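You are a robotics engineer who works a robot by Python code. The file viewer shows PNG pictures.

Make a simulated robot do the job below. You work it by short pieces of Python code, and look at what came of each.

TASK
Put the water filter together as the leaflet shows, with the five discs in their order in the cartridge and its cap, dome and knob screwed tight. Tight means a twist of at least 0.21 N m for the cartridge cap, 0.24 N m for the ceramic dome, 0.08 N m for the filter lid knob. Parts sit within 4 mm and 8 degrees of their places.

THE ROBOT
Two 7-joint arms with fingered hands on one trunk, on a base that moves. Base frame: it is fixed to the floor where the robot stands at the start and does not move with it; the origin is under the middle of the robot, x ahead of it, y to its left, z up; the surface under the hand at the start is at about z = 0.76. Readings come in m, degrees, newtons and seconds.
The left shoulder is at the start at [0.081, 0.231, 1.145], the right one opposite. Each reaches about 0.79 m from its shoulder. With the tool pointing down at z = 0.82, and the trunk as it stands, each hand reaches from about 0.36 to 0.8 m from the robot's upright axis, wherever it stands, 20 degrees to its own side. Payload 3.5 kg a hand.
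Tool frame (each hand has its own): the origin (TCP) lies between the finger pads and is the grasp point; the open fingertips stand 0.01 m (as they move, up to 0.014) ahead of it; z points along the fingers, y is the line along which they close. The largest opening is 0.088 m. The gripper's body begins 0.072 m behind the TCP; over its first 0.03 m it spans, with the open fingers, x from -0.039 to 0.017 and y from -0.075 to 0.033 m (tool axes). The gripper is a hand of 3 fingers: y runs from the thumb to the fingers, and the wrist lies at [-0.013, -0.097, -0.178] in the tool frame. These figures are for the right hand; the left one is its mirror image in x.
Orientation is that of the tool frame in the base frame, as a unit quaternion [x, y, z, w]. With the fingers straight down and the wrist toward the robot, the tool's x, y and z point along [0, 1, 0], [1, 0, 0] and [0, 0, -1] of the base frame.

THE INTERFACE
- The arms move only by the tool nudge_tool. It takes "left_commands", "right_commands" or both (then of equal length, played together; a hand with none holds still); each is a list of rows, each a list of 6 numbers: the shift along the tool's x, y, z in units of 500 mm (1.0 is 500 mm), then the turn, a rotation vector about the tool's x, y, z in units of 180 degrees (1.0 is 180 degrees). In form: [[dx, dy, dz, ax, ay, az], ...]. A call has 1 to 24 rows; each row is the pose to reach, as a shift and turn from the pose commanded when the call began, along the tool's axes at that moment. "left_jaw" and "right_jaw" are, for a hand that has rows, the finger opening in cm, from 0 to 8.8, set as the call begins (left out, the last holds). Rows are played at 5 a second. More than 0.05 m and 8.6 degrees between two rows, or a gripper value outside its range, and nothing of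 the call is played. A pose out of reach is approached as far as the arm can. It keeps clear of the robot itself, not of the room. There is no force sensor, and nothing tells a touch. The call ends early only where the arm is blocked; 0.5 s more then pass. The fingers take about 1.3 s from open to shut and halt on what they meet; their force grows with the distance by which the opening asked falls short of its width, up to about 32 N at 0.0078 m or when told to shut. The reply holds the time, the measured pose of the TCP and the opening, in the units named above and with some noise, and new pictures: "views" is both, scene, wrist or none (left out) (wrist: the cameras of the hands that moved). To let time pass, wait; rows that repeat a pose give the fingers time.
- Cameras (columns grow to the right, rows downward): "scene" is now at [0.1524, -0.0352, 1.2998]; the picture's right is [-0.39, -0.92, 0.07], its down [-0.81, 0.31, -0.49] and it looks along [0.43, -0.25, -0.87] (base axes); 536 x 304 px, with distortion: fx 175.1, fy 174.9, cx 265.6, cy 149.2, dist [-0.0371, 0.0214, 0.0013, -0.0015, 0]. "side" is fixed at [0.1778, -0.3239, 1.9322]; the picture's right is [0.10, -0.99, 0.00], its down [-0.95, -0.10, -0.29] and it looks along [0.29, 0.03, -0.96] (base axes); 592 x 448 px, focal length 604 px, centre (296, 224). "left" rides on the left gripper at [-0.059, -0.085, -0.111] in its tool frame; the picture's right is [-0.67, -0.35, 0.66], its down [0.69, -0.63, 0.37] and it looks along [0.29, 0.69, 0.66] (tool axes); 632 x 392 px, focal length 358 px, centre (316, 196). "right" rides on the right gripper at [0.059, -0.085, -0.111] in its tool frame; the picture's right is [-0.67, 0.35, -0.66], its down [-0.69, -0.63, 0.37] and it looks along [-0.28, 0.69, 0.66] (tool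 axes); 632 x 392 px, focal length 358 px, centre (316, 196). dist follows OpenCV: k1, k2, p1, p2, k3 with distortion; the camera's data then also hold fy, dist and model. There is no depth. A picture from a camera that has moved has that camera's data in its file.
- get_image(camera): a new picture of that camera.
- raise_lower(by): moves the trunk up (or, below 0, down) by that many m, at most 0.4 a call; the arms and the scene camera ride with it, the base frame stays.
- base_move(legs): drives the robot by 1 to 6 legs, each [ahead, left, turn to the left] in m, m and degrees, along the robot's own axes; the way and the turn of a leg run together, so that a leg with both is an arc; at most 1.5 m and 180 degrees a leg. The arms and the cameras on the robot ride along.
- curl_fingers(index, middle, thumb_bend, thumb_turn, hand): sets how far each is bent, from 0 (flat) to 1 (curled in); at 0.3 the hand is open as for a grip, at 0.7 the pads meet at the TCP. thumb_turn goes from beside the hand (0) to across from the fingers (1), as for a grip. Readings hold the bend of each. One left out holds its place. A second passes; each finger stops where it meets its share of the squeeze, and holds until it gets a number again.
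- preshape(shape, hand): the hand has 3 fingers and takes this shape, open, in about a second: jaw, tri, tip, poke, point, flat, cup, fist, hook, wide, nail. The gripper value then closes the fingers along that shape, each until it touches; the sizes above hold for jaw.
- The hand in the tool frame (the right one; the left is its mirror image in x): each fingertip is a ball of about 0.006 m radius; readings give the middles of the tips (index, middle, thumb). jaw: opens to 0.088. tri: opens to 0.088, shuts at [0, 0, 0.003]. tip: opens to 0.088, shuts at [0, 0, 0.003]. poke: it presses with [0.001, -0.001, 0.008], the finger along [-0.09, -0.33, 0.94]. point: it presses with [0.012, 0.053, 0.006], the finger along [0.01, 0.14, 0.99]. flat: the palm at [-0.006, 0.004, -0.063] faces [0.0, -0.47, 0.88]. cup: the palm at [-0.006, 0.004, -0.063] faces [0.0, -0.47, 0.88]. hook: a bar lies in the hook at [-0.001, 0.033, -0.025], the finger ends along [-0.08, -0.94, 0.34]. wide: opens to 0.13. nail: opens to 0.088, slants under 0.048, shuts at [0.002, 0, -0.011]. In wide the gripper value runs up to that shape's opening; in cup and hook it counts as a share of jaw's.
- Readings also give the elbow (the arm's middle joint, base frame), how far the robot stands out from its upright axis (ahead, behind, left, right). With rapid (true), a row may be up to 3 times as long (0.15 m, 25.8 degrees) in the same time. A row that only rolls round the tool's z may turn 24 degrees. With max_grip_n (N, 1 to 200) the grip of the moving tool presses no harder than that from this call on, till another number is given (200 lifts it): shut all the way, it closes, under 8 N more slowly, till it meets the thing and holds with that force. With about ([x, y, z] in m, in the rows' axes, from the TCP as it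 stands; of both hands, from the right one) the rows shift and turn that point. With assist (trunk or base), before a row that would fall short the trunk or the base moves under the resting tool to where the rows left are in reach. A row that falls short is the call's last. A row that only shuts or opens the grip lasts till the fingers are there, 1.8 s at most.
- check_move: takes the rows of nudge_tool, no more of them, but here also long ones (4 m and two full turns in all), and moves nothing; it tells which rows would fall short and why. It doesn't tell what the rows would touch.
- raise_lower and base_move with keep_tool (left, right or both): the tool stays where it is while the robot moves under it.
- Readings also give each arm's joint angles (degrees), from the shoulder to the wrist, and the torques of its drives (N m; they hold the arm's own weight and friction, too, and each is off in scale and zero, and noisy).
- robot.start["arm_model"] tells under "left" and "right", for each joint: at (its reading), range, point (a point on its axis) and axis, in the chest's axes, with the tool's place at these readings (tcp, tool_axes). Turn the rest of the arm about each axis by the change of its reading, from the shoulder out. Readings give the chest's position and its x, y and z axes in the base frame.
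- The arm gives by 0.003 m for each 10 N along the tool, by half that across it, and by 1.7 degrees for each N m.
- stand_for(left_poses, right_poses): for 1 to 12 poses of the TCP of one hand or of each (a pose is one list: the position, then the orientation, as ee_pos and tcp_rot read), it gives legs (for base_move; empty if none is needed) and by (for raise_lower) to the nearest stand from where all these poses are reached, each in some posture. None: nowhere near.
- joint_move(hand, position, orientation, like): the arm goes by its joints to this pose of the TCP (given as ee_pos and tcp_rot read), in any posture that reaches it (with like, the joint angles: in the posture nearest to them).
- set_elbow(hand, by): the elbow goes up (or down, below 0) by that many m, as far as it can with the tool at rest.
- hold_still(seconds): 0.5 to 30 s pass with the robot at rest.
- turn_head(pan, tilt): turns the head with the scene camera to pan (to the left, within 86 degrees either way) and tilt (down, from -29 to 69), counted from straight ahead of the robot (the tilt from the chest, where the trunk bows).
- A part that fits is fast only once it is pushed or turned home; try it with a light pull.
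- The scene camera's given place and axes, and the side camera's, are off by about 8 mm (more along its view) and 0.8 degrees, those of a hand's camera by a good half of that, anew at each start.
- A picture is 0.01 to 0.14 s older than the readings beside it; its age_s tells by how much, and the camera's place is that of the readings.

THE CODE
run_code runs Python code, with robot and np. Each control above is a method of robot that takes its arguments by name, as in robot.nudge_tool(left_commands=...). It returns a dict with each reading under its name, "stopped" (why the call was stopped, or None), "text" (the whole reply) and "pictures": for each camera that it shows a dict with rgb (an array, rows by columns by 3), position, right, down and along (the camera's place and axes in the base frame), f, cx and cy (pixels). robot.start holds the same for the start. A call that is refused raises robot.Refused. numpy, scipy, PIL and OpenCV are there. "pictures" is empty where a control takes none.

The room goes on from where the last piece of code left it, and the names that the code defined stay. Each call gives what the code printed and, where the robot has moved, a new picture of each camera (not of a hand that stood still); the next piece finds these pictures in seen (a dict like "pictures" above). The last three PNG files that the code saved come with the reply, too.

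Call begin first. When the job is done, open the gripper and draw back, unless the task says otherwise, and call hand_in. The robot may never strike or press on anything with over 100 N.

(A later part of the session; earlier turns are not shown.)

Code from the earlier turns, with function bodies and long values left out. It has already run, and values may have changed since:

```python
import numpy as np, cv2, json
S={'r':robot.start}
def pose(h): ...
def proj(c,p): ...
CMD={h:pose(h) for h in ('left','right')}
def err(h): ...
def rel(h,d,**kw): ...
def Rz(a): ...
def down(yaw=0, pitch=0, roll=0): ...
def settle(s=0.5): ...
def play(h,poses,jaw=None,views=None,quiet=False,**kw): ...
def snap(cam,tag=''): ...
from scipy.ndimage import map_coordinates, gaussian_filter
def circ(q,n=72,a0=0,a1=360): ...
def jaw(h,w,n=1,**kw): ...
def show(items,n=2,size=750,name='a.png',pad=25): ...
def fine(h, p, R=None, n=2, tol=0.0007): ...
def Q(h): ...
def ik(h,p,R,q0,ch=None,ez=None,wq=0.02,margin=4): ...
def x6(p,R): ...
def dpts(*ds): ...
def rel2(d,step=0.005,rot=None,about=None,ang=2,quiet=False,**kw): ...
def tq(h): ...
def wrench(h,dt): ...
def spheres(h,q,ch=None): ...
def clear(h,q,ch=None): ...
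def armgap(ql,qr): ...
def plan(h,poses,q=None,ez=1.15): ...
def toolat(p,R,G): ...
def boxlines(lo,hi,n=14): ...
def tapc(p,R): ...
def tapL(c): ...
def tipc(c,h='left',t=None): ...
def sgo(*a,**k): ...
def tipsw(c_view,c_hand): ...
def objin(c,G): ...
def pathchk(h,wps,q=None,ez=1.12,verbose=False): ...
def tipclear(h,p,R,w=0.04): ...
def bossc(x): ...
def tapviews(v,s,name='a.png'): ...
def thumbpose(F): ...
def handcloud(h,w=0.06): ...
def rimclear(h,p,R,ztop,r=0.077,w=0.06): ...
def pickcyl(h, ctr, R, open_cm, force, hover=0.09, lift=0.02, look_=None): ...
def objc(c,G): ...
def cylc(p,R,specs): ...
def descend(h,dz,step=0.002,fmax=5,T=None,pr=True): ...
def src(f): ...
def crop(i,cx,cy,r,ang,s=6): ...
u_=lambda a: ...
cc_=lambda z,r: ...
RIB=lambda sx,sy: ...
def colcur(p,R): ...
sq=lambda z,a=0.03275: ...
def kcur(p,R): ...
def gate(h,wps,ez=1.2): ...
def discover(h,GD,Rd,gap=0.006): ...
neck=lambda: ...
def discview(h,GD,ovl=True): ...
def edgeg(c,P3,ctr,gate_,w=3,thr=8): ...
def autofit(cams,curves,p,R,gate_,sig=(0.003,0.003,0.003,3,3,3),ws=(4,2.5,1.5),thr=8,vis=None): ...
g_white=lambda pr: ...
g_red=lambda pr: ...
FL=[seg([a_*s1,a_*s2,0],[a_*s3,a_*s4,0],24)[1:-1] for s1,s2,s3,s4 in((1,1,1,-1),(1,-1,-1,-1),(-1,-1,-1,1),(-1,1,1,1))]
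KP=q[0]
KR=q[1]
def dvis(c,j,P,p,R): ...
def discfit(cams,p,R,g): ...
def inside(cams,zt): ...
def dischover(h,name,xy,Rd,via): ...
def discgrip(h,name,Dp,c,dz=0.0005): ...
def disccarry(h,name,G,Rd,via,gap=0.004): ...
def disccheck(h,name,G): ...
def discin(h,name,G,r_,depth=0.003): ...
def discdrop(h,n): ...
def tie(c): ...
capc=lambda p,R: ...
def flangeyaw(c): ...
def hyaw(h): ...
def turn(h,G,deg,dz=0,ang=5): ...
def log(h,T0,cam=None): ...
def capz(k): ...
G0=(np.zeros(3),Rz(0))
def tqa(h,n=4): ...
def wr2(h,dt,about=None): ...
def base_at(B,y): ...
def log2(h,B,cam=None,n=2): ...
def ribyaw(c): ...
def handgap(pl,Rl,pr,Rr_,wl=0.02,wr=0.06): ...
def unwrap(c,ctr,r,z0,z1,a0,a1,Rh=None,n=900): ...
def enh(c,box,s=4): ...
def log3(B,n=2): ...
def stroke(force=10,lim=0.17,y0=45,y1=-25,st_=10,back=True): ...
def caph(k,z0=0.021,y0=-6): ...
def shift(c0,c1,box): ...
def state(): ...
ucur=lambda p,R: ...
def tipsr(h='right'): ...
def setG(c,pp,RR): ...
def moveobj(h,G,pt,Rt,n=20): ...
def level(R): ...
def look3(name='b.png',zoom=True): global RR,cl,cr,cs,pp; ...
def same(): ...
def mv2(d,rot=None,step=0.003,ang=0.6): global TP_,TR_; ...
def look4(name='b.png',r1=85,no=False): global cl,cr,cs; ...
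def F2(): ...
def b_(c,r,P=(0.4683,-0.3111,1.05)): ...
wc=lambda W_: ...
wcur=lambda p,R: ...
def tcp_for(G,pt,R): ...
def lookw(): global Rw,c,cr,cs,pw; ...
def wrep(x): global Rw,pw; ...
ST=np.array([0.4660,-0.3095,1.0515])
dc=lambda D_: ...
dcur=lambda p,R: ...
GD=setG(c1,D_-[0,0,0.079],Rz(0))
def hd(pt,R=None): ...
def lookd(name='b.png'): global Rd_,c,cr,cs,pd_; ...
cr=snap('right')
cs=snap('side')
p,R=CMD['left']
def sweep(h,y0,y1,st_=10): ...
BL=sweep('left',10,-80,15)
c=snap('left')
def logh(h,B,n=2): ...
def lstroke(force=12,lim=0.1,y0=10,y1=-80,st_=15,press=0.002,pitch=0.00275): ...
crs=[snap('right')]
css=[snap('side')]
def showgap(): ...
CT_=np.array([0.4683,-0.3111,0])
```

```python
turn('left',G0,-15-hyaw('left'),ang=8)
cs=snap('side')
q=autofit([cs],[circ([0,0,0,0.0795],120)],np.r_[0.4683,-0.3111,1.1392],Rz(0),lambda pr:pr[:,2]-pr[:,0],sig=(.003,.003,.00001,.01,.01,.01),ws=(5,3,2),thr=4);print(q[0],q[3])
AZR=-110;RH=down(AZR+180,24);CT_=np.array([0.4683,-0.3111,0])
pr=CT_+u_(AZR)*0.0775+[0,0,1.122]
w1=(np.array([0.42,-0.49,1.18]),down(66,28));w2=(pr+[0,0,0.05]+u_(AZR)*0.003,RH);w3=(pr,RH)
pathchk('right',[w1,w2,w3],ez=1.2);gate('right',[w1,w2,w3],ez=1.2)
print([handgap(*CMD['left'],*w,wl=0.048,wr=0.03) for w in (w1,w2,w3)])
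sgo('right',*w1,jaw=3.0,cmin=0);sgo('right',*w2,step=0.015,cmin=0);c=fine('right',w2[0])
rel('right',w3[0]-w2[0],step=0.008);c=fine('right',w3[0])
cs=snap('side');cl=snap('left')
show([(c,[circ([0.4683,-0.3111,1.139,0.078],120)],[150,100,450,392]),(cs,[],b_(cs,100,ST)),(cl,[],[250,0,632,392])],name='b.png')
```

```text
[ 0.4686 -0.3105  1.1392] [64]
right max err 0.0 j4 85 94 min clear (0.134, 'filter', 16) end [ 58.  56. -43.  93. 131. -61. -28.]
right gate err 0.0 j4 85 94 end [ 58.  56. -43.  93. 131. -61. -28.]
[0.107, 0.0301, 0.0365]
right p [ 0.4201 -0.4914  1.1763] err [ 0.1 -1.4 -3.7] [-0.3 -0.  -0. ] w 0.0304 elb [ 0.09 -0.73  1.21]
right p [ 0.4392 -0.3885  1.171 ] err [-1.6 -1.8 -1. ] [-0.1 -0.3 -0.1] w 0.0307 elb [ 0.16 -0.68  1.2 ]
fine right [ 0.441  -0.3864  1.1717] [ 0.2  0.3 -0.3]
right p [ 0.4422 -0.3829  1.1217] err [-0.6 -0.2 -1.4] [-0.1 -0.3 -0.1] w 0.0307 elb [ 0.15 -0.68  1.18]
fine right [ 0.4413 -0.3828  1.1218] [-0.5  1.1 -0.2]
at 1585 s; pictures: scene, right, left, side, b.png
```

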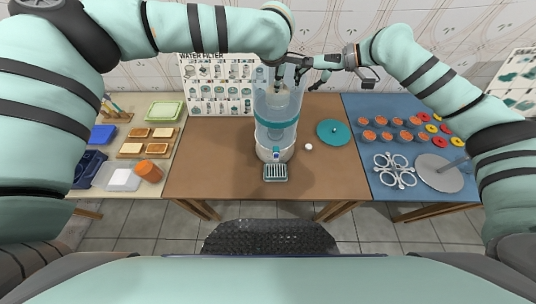

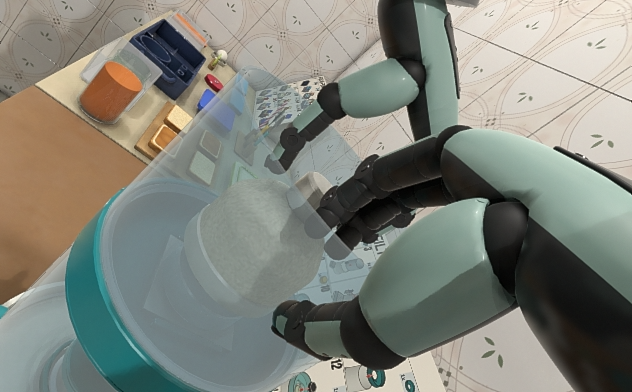

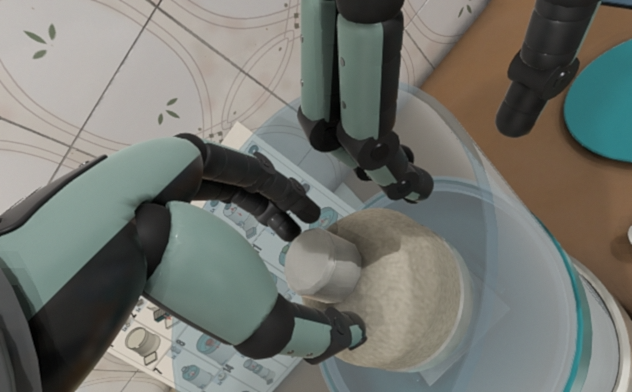

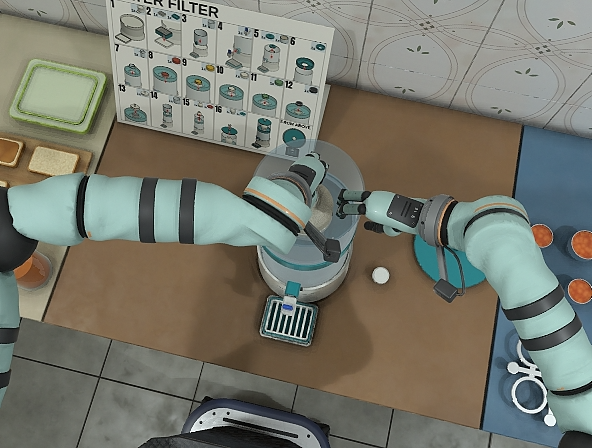

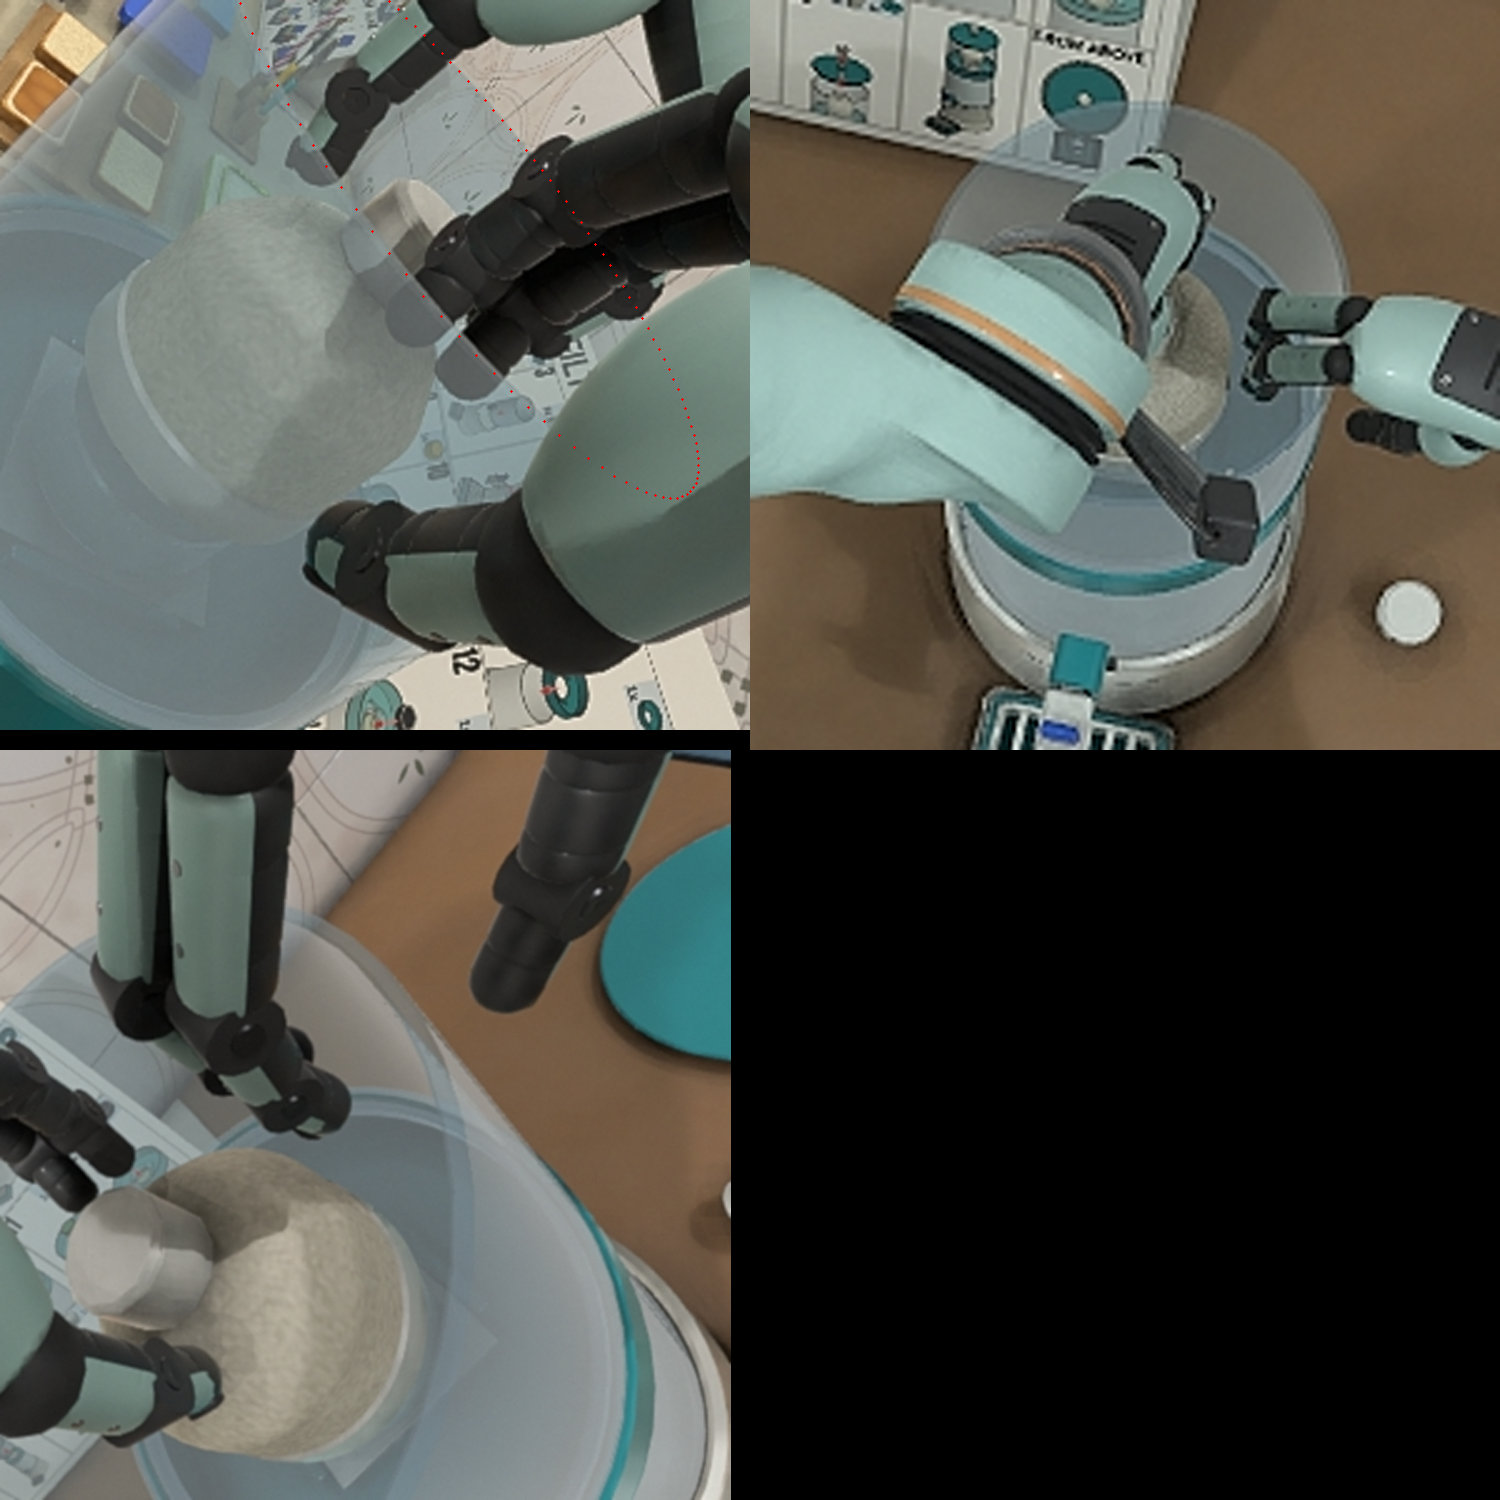

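```python
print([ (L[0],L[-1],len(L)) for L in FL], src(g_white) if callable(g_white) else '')
def flh(k,y0=-3):
    q=autofit([k],FL,np.array([0.4683,-0.3111,KP[2]]),Rz(y0)*KR,lambda pr:pr[:,0],sig=(.002,.002,.0005,.01,.01,4),ws=(6,4,2.5,1.5),thr=2.0,
       vis=lambda c,j,P,pp,RR: (P-pp)[:2]@((c['position']-pp)[:2]/np.linalg.norm((c['position']-pp)[:2]))>-0.005)
    return round(float(x6(*q[:2])[5]),1),q[0].round(4),q[3],q
f0=flh(c);print(f0[:3])
TR=tqa('right',3).mean(0)
jaw('right',0.9);jaw('right',0,max_grip_n=15);settle();print(S['r']['right_fingertips'])
def rforce(): 
    w=wr2('right',tqa('right',2).mean(0)-TR);print('R  F',w[:3].round(1),'rad',round(w[:3]@u_(AZR),1),'tan*r',round(w[:3]@u_(AZR-90)*0.078,2),'err',err('right')[0].round(1));return w
rforce()
for i in range(4):
    rel('right',[0,0,-0.0012],quiet=True);w=rforce()
    if w[2]>9: break
c1=snap('right');f1=flh(c1);print(f1[:3],c1['tips'])
show([(c,[f0[3][0]+f0[3][1].apply(L) for L in FL],[120,200,300,380]),(c1,[f1[3][0]+f1[3][1].apply(L) for L in FL],[120,200,300,380])],name='b.png')
```

```text
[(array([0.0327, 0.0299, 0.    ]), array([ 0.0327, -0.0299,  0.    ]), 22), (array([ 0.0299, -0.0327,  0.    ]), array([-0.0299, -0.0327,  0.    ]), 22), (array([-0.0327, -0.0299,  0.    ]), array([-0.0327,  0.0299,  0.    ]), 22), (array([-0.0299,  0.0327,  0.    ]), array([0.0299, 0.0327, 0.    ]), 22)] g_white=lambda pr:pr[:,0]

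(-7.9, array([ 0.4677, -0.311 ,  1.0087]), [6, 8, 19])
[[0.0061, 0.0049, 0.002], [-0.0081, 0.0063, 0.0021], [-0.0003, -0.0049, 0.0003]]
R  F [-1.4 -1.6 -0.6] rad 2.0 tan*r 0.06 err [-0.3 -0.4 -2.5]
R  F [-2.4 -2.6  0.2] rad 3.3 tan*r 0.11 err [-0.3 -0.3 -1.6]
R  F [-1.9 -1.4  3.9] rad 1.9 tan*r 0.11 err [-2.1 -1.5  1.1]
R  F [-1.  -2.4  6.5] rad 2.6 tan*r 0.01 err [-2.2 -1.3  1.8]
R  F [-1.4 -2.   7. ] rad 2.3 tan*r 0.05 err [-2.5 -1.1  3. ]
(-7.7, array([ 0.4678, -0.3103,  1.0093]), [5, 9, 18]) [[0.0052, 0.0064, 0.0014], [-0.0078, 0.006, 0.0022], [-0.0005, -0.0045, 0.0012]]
at 1594 s; pictures: scene, right, side, b.png
```

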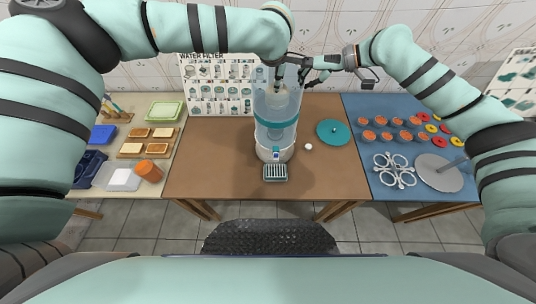

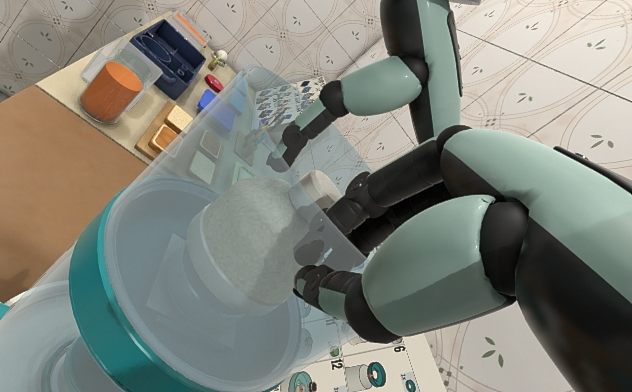

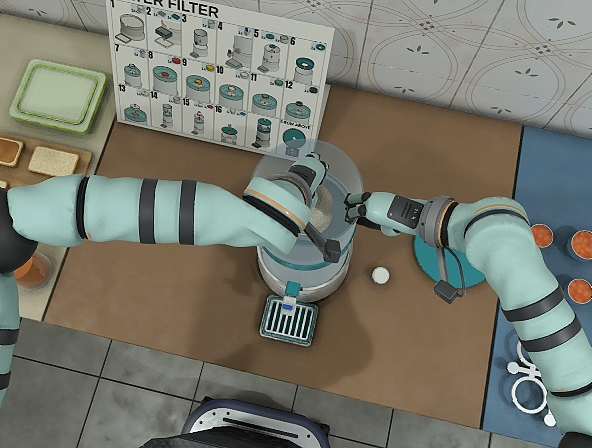

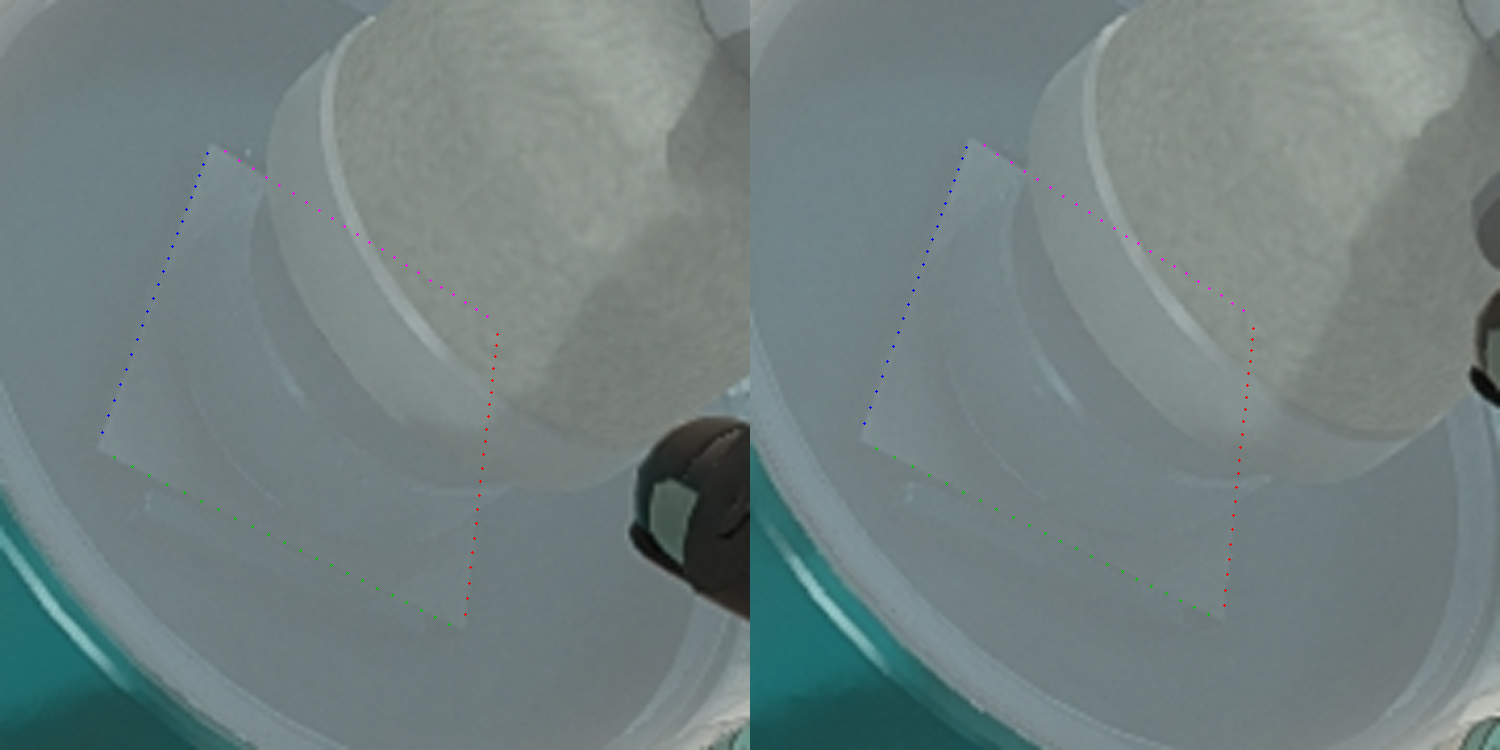

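```python
rel('right',[0,0,-0.0015],quiet=True);rforce()
def dz_dome(k):
    q=autofit([k],[circ([0,0,0,0.0392],90)],np.r_[0.468,-0.311,DZ[0]],Rz(0),lambda pr:pr[:,0],sig=(.00001,.00001,.003,.01,.01,.01),ws=(5,3,2),thr=2,
      vis=lambda c,j,P,pp,RR:(P-pp)[:2]@((c['position']-pp)[:2]/np.linalg.norm((c['position']-pp)[:2]))>0.0)
    return round(q[0][2],4),q[3]
DZ=[1.044];crs=[snap('right')]
for k in range(4):
    hit=lstroke(force=15,lim=0.135,y0=10,y1=-50,pitch=0.0022);crs.append(snap('right'));print('stroke',k,flh(crs[-1])[:3],dz_dome(crs[-1]));rforce()
    if hit: break
show([(crs[0],[],[120,170,340,390]),(crs[-1],[],[120,170,340,390])],name='b.png')
```

```text
R  F [-0.6 -1.5  9.8] rad 1.6 tan*r 0.0 err [-1.2 -2.5  3.1]
10.0 z 1.1179 ey -0.0 F [-0.9  0.4  1.2] Mz -0.12 dt7 -0.068 w 0.0226
-5.0 z 1.1179 ey -0.1 F [ 0.1 -0.   2.3] Mz 0.21 dt7 -0.097 w 0.0225
-20.0 z 1.1183 ey -0.0 F [-2.5 -0.2  2.3] Mz 0.19 dt7 -0.14 w 0.0225
stroke 0 (-8.3, array([ 0.4679, -0.3104,  1.0087]), [4, 8, 14]) (np.float64(1.0456), [42])
R  F [ 1.  -0.8  9.4] rad 0.4 tan*r -0.09 err [-0.9 -2.3  2.9]
at 1607 s; pictures: scene, left, side, b.png
```

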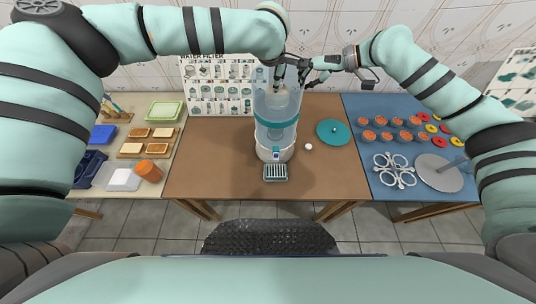

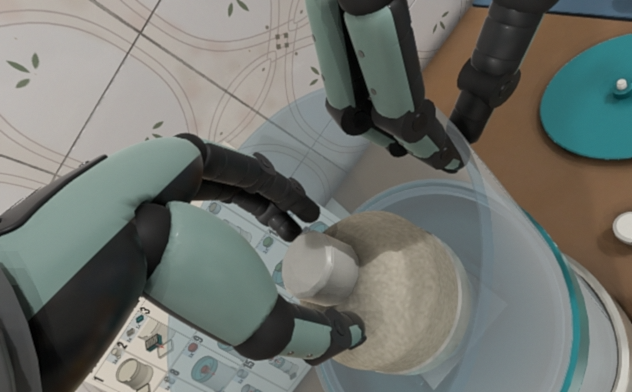

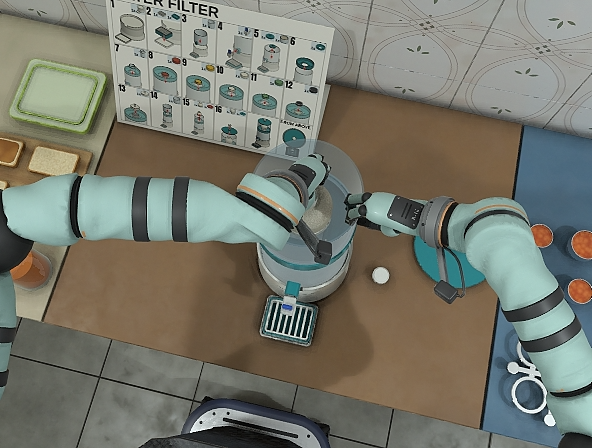

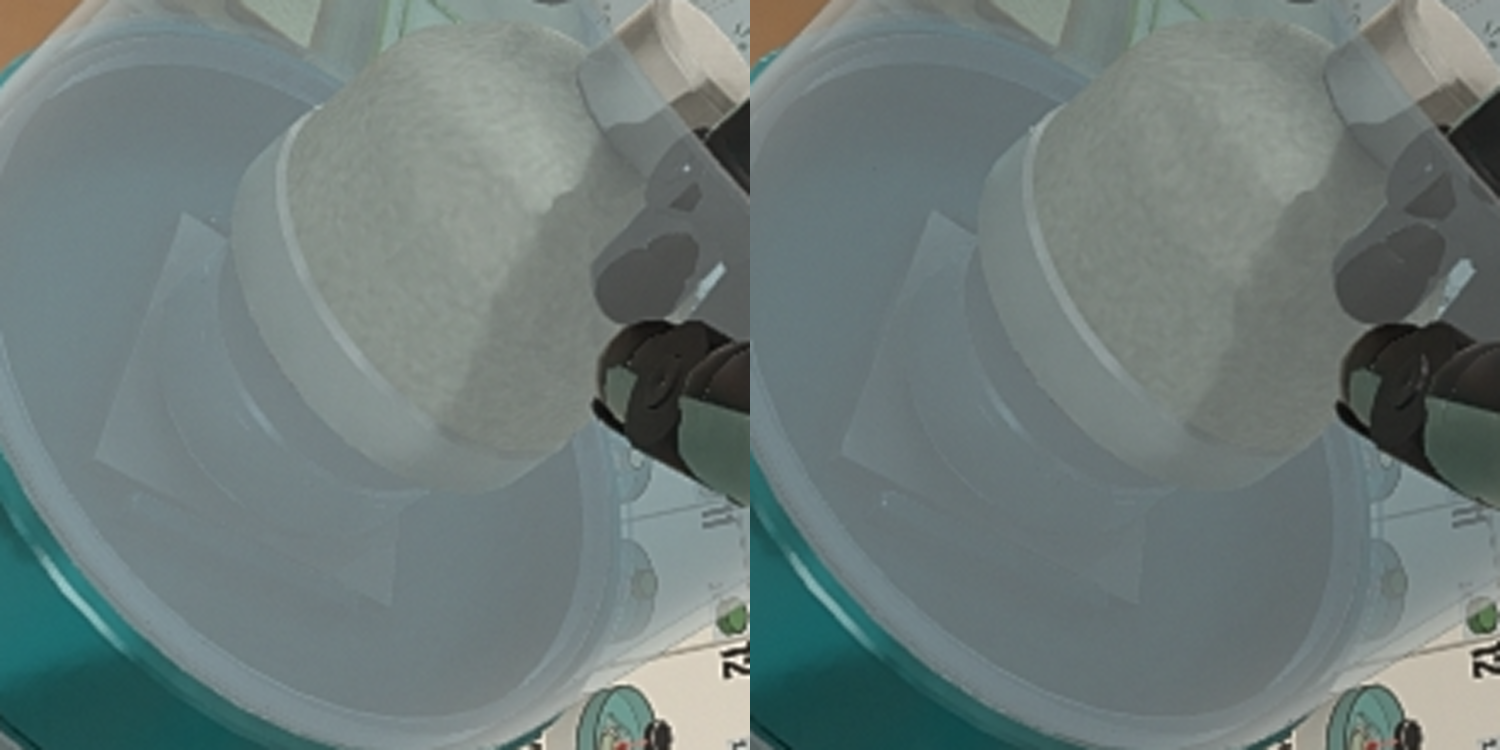

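```python
for k in range(4):
    hit=lstroke(force=15,lim=0.19,y0=10,y1=-50,pitch=0.0022);crs.append(snap('right'));print('stroke',k,flh(crs[-1])[:3],dz_dome(crs[-1]));rforce()
    if hit: break
show([(crs[0],[],[120,170,340,390]),(crs[-1],[],[120,170,340,390])],name='b.png')
```

```text
10.0 z 1.1168 ey -0.0 F [-1.5  1.5  1.6] Mz -0.1 dt7 -0.033 w 0.0226
-5.0 z 1.1163 ey 0.1 F [ 0.4 -1.2  2.6] Mz 0.38 dt7 -0.027 w 0.0229
-20.0 z 1.1162 ey 0.0 F [-1.5 -0.4  2.5] Mz 0.36 dt7 -0.135 w 0.0226
-35.0 z 1.1164 ey 0.0 F [-0.8 -0.1  2.5] Mz 0.15 dt7 -0.058 w 0.0222
-50.0 z 1.1164 ey -0.1 F [-0.5  0.1  2.4] Mz 0.1 dt7 -0.092 w 0.0224
stroke 0 (-8.2, array([ 0.468 , -0.3108,  1.0088]), [6, 8, 18]) (np.float64(1.045), [42])
R  F [ 0.4 -0.4  8.5] rad 0.3 tan*r -0.04 err [-1.5 -2.3  2.2]
10.0 z 1.1159 ey -0.2 F [-1.3  0.8  1.3] Mz -0.0 dt7 -0.008 w 0.0226
-5.0 z 1.1159 ey 0.1 F [-2.9  0.3  1.9] Mz 0.08 dt7 -0.062 w 0.0233
-20.0 z 1.1158 ey 0.0 F [-3.9  0.1  2.3] Mz -0.04 dt7 -0.145 w 0.0233
-35.0 z 1.1159 ey 0.0 F [-1.5 -2.1  1.1] Mz 0.03 dt7 -0.123 w 0.0233
-50.0 z 1.1158 ey -0.0 F [-3.3  1.6  2.3] Mz 0.1 dt7 -0.127 w 0.0233
stroke 1 (-8.5, array([ 0.4681, -0.3095,  1.0087]), [6, 9, 15]) (np.float64(1.0457), [40])
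R  F [ 0.6 -0.5  7.8] rad 0.3 tan*r -0.06 err [-1.6 -1.3  1.8]
10.0 z 1.1155 ey 0.1 F [-1.8  2.2  2.7] Mz -0.1 dt7 0.002 w 0.0244
-5.0 z 1.1153 ey 0.2 F [-0.1 -1.7  3.4] Mz 0.39 dt7 -0.057 w 0.0244
-20.0 z 1.1154 ey 0.0 F [-2.3  1.5  2.5] Mz 0.06 dt7 -0.055 w 0.0253
-35.0 z 1.1156 ey -0.1 F [-3.   1.2  2.2] Mz 0.13 dt7 -0.048 w 0.0236
-50.0 z 1.1155 ey -0.2 F [-1.2  1.   3. ] Mz 0.2 dt7 -0.092 w 0.0232
stroke 2 (-9.0, array([ 0.4685, -0.3098,  1.0088]), [6, 8, 17]) (np.float64(1.0455), [40])
R  F [-0.3 -0.3  7.3] rad 0.4 tan*r 0.02 err [-1.3 -1.   1.7]
10.0 z 1.1171 ey -0.0 F [-0.6  1.4  1.6] Mz -0.12 dt7 -0.028 w 0.0214
-5.0 z 1.117 ey -0.1 F [ 0.4 -0.9  3.3] Mz 0.34 dt7 -0.057 w 0.0214
-20.0 z 1.117 ey 0.2 F [-0.9  0.7  3.2] Mz 0.17 dt7 -0.015 w 0.021
-35.0 z 1.1151 ey -0.2 F [ 0.5 -0.9  3.1] Mz 0.09 dt7 -0.038 w 0.0211
-50.0 z 1.1149 ey -0.0 F [-1.6  1.1  3.3] Mz 0.22 dt7 -0.077 w 0.0211
stroke 3 (-8.9, array([ 0.4688, -0.3101,  1.0088]), [7, 8, 15]) (np.float64(1.0451), [38])
R  F [-0.4 -0.8  6.7] rad 0.9 tan*r 0.01 err [-2.1 -0.6  1.2]
at 1669 s; pictures: scene, left, side, b.png
```

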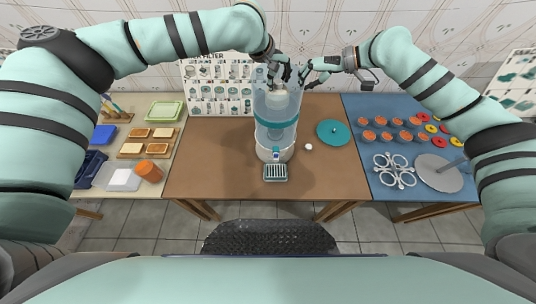

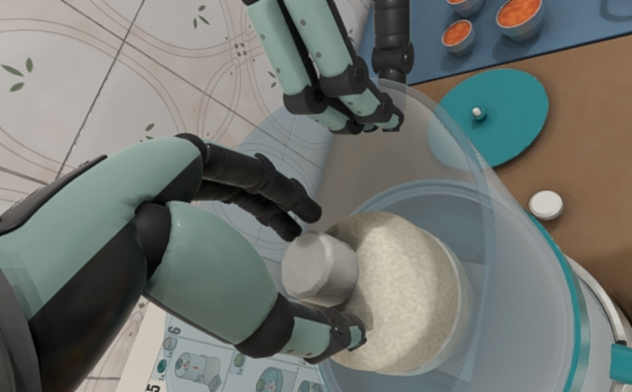

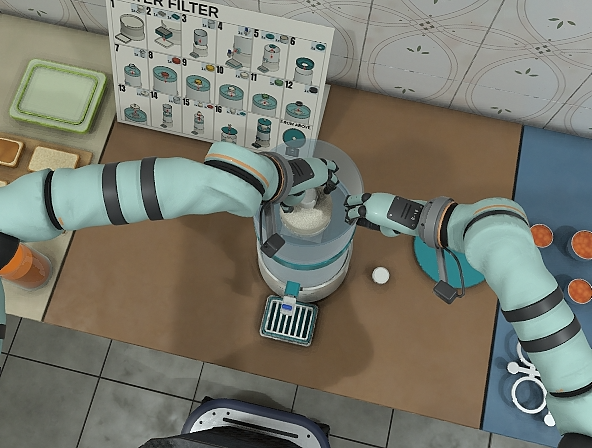

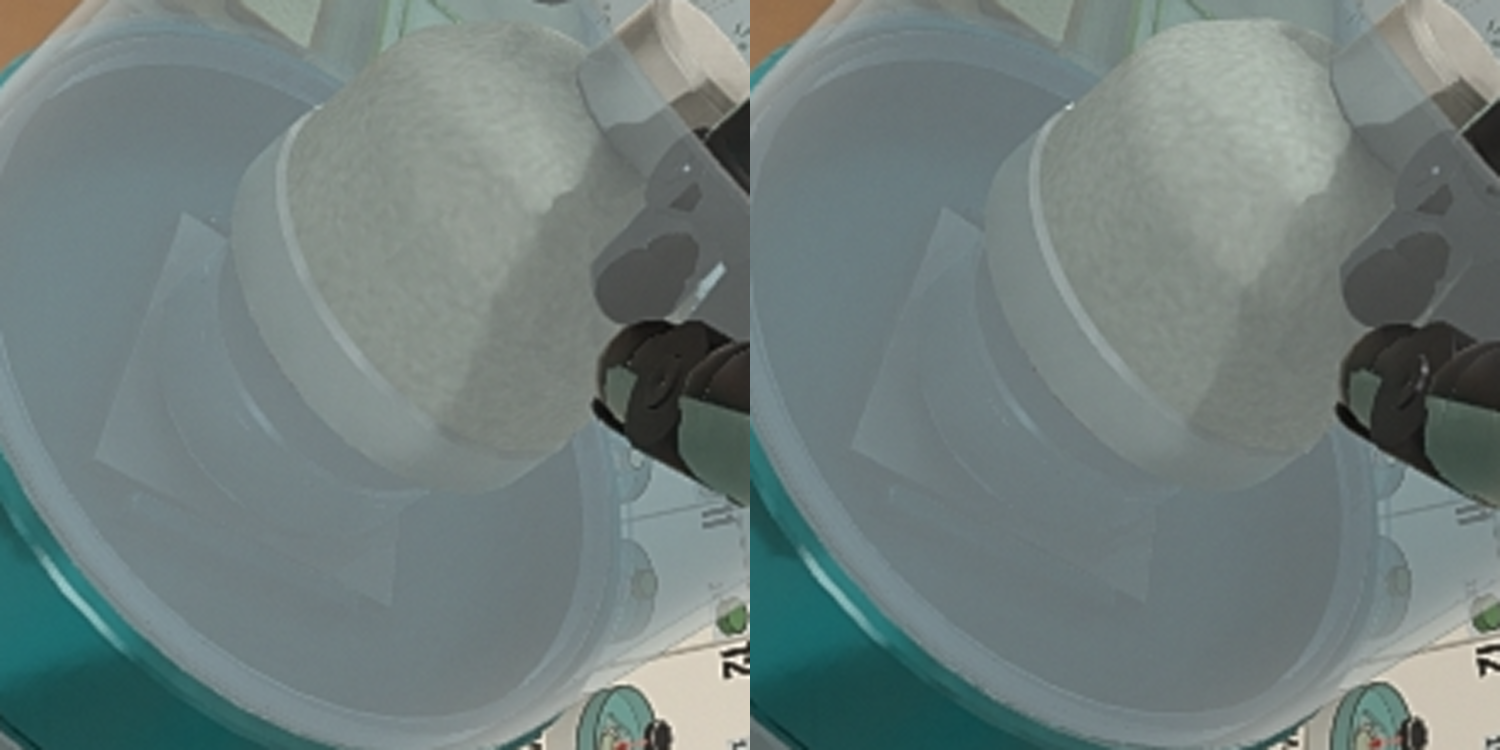

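```python
def dz_dome(k):
    f=flh(k,y0=-6)[3][0]
    q=autofit([k],[circ([0,0,0,0.0392],90)],np.r_[f[:2],DZ[0]],Rz(0),lambda pr:pr[:,0],sig=(.00001,.00001,.003,.01,.01,.01),ws=(5,3,2),thr=2,
      vis=lambda c,j,P,pp,RR:(P-pp)[:2]@((c['position']-pp)[:2]/np.linalg.norm((c['position']-pp)[:2]))>0.0)
    return round(float(q[0][2]-f[2]+1.0086),4)
print([dz_dome(k) for k in crs])
def lstroke(force=12,lim=0.1,y0=10,y1=-80,st_=15,press=0.002,pitch=0.00275,keep=False):
    global IM
    h='left'
    turn(h,G0,y0+4-hyaw(h),ang=8);turn(h,G0,-4)
    jaw(h,3.4);jaw(h,0,max_grip_n=force);rel(h,[0,0,-press],quiet=True);logh(h,BL);hit=False;IM=[snap(h)]
    while hyaw(h)>y1+0.1:
        turn(h,G0,-st_,-pitch*st_/360);t7,w=logh(h,BL);IM.append(snap(h))
        if abs(t7)>lim: hit=True;break
    if not(keep and hit): rel(h,[0,0,press],quiet=True);jaw(h,4.8);settle()
    return hit
def domeslip(k0,k1):
    # turn of the dome relative to the hand between two pictures, from its speckle
    out=[]
    for k in (k0,k1):
        p,R=k['tool'];th=np.radians(np.arange(100,350,0.25));rows=[]
        for r_,z in [(0.020,0.0615),(0.023,0.0595),(0.026,0.0575),(0.029,0.0545)]:
            L=np.c_[r_*np.cos(th)+GD[0][0],r_*np.sin(th)+GD[0][1],np.full(len(th),GD[0][2]+DOFF[0]-z)]
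            uv=proj(k,p+R.apply(L));g=k['rgb'].astype(float).mean(2);g=gaussian_filter(g,0.6)-gaussian_filter(g,2.5)
            rows.append(np.clip(map_coordinates(g,[uv[:,1],uv[:,0]],order=1,mode='nearest'),-4,4))
        out.append(np.array(rows))
    a,b=out;sl=slice(160,640);sc=[np.corrcoef(a[:,sl].ravel(),np.roll(b,-s,1)[:,sl].ravel())[0,1] for s in range(-140,141)]
    j=int(np.argmax(sc));return (j-140)*0.25,round(sc[j],2)
DOFF=[0.0]
hit=lstroke(force=15,lim=0.19,y0=10,y1=-50,pitch=0.0018);crs.append(snap('right'));print(flh(crs[-1])[:3],dz_dome(crs[-1]))
print([domeslip(IM[0],k) for k in IM[1:]])
show([(IM[0],[],[270,200,450,380]),(IM[1],[],[270,200,450,380]),(IM[2],[],[270,200,450,380]),(IM[-1],[],[270,200,450,380])],name='b.png')
```

```text
[1.0453, 1.0452, 1.0447, 1.0445, 1.0442, 1.0439]
10.0 z 1.1141 ey 0.1 F [-1.8  3.1  1.7] Mz -0.08 dt7 -0.053 w 0.0232
-5.0 z 1.1153 ey 0.2 F [-0.8  0.1  1. ] Mz 0.2 dt7 -0.037 w 0.0225
-20.0 z 1.1151 ey 0.0 F [-1.9  0.8  1.2] Mz 0.11 dt7 -0.045 w 0.0225
-35.0 z 1.1143 ey 0.2 F [-1.4 -0.3  0.3] Mz -0.05 dt7 -0.058 w 0.0225
-50.0 z 1.1143 ey -0.0 F [-2.4  2.2  0.8] Mz 0.01 dt7 -0.047 w 0.0224
(-9.3, array([ 0.4683, -0.31  ,  1.0088]), [6, 7, 17]) 1.0436
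[(-1.0, np.float64(0.46)), (-0.5, np.float64(0.52)), (-1.25, np.float64(0.35)), (-0.5, np.float64(0.4))]
at 1684 s; pictures: scene, side, b.png
```

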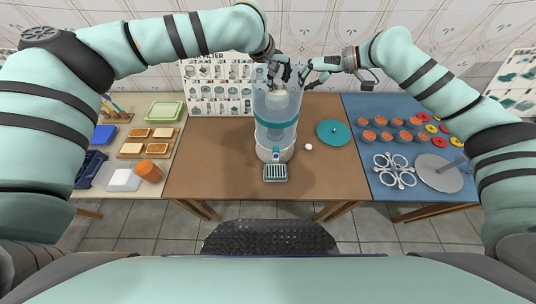

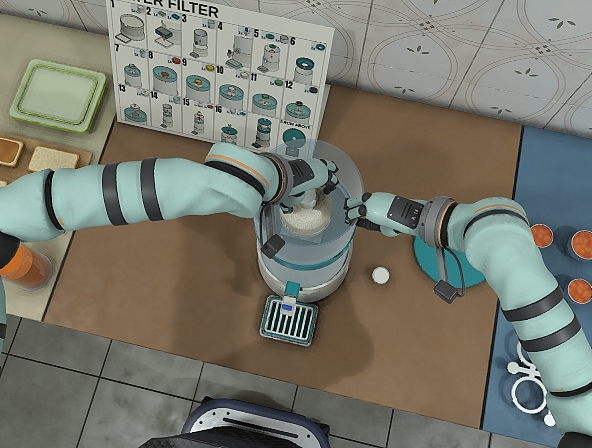

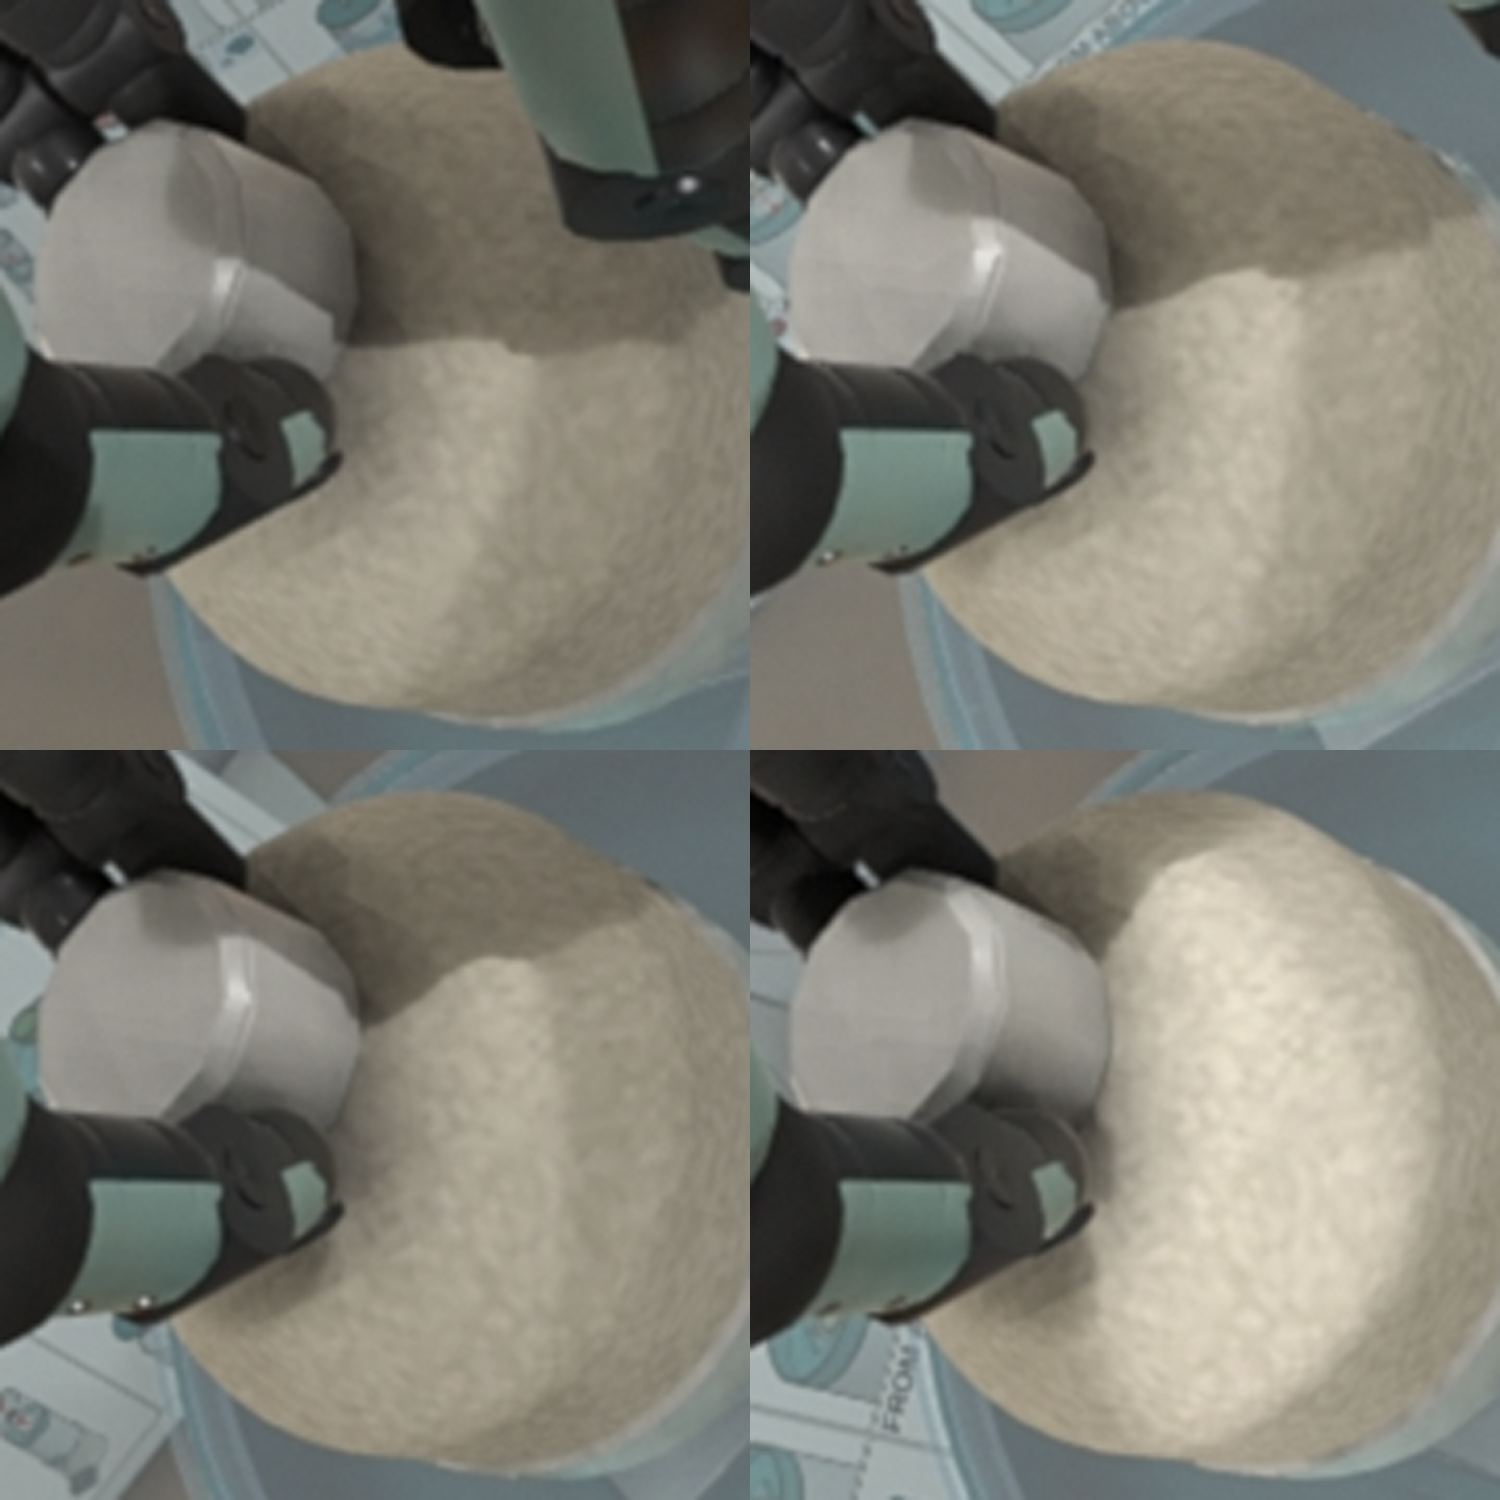

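```python
rel('right',[0,0,-0.002],quiet=True);rforce();print(S['r']['right_fingertips'])
for k in range(6):
    hit=lstroke(force=15,lim=0.19,y0=10,y1=-50,st_=20,pitch=0.0019);crs.append(snap('right'));print('stroke',k,flh(crs[-1],-6)[:2],dz_dome(crs[-1]),domeslip(IM[0],IM[-1]));rforce()
    if hit: break
show([(crs[0],[],[120,170,340,390]),(crs[-1],[],[120,170,340,390])],name='b.png')
```

```text
R  F [-0.2 -2.4  7.7] rad 2.4 tan*r -0.05 err [-0.4 -1.6  1.8]
[[0.0064, 0.0056, 0.0017], [-0.0049, 0.0065, 0.002], [0.0018, -0.0045, 0.0016]]
10.0 z 1.1144 ey 0.3 F [-1.4 -1.3  3.9] Mz -0.03 dt7 -0.088 w 0.0226
-10.0 z 1.1145 ey 0.2 F [-0.1 -2.9  2.5] Mz 0.22 dt7 -0.078 w 0.0224
-30.0 z 1.1162 ey 0.0 F [-2.2 -0.9  1.9] Mz 0.02 dt7 -0.104 w 0.0228
-50.0 z 1.1161 ey -0.0 F [-3.2  1.5  1.8] Mz 0.21 dt7 -0.127 w 0.0228
stroke 0 (-9.1, array([ 0.4686, -0.3092,  1.0088])) 1.0432 (1.0, np.float64(0.5))
R  F [ 0.7 -1.9  7.7] rad 1.6 tan*r -0.1 err [-0.7 -1.6  1.4]
10.0 z 1.1147 ey 0.1 F [ 0.4 -0.1  2.1] Mz 0.21 dt7 -0.053 w 0.0227
-10.0 z 1.1145 ey 0.0 F [ 0.5 -1.9  4.3] Mz 0.29 dt7 -0.098 w 0.022
-30.0 z 1.1144 ey 0.0 F [-1.1 -1.   4.2] Mz 0.2 dt7 -0.074 w 0.0222
-50.0 z 1.1144 ey 0.1 F [-1.   0.3  2.8] Mz 0.14 dt7 -0.097 w 0.0222
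stroke 1 (-9.4, array([ 0.4678, -0.3098,  1.009 ])) 1.0429 (0.5, np.float64(0.49))
R  F [-0.3 -1.2  6.6] rad 1.2 tan*r -0.01 err [-1.8 -1.8  1.6]
10.0 z 1.1143 ey 0.1 F [-0.5  0.2  1.5] Mz -0.01 dt7 -0.068 w 0.0218
-10.0 z 1.1132 ey 0.0 F [-0.7 -0.6  1.7] Mz 0.07 dt7 -0.103 w 0.0218
-30.0 z 1.1128 ey -0.3 F [ 1.1 -1.3  0.8] Mz 0.07 dt7 -0.064 w 0.0221
-50.0 z 1.113 ey -0.1 F [-0.3  0.4  2.4] Mz 0.18 dt7 -0.092 w 0.0222
stroke 2 (-8.6, array([ 0.4677, -0.3101,  1.0087])) 1.0425 (-0.25, np.float64(0.51))
R  F [-0.4 -0.3  6.7] rad 0.4 tan*r 0.02 err [-1.8 -1.6  0.5]
10.0 z 1.1147 ey 0.1 F [0.  0.7 3.4] Mz 0.06 dt7 -0.088 w 0.0229
-10.0 z 1.1144 ey 0.0 F [-1.8 -0.6  1.9] Mz 0.19 dt7 -0.078 w 0.0222
-30.0 z 1.114 ey -0.2 F [-0.8 -1.3  4.1] Mz 0.26 dt7 -0.054 w 0.0222
-50.0 z 1.1142 ey -0.0 F [-3.9  2.1  2.2] Mz 0.13 dt7 -0.097 w 0.0207
stroke 3 (-9.6, array([ 0.469 , -0.3099,  1.0087])) 1.0424 (-1.5, np.float64(0.52))
R  F [-0.6 -0.4  4.3] rad 0.6 tan*r 0.04 err [-1.7 -1.4 -0.4]
10.0 z 1.1153 ey -0.2 F [-1.6  0.9  3.2] Mz 0.05 dt7 -0.028 w 0.0225
-10.0 z 1.1136 ey 0.2 F [-2.9  1.1  1.6] Mz 0.08 dt7 -0.083 w 0.0221
-30.0 z 1.1134 ey 0.2 F [-2.3  0.4  2. ] Mz 0.08 dt7 -0.049 w 0.0227
-50.0 z 1.1133 ey -0.0 F [-2.2  0.8  0.7] Mz 0.19 dt7 -0.092 w 0.0229
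stroke 4 (-10.0, array([ 0.4688, -0.31  ,  1.0088])) 1.042 (0.5, np.float64(0.51))
R  F [0.4 0.2 3.7] rad -0.3 tan*r -0.02 err [-2.3 -1.1 -0.6]
10.0 z 1.1141 ey 0.1 F [-0.4  1.3  1.9] Mz 0.0 dt7 -0.018 w 0.0231
-10.0 z 1.1139 ey 0.0 F [-0.7 -1.   2.4] Mz 0.25 dt7 -0.028 w 0.023
-30.0 z 1.1137 ey -0.1 F [-1.1  0.1  2.6] Mz 0.2 dt7 -0.049 w 0.023
-50.0 z 1.1137 ey 0.1 F [-0.8  0.4  2.6] Mz 0.17 dt7 -0.087 w 0.0229
stroke 5 (-10.3, array([ 0.4688, -0.3108,  1.0087])) 1.0416 (0.75, np.float64(0.47))
R  F [ 2.3 -0.4  3.7] rad -0.4 tan*r -0.18 err [-0.3 -1.3 -1.5]
at 1775 s; pictures: scene, right, side, b.png
```

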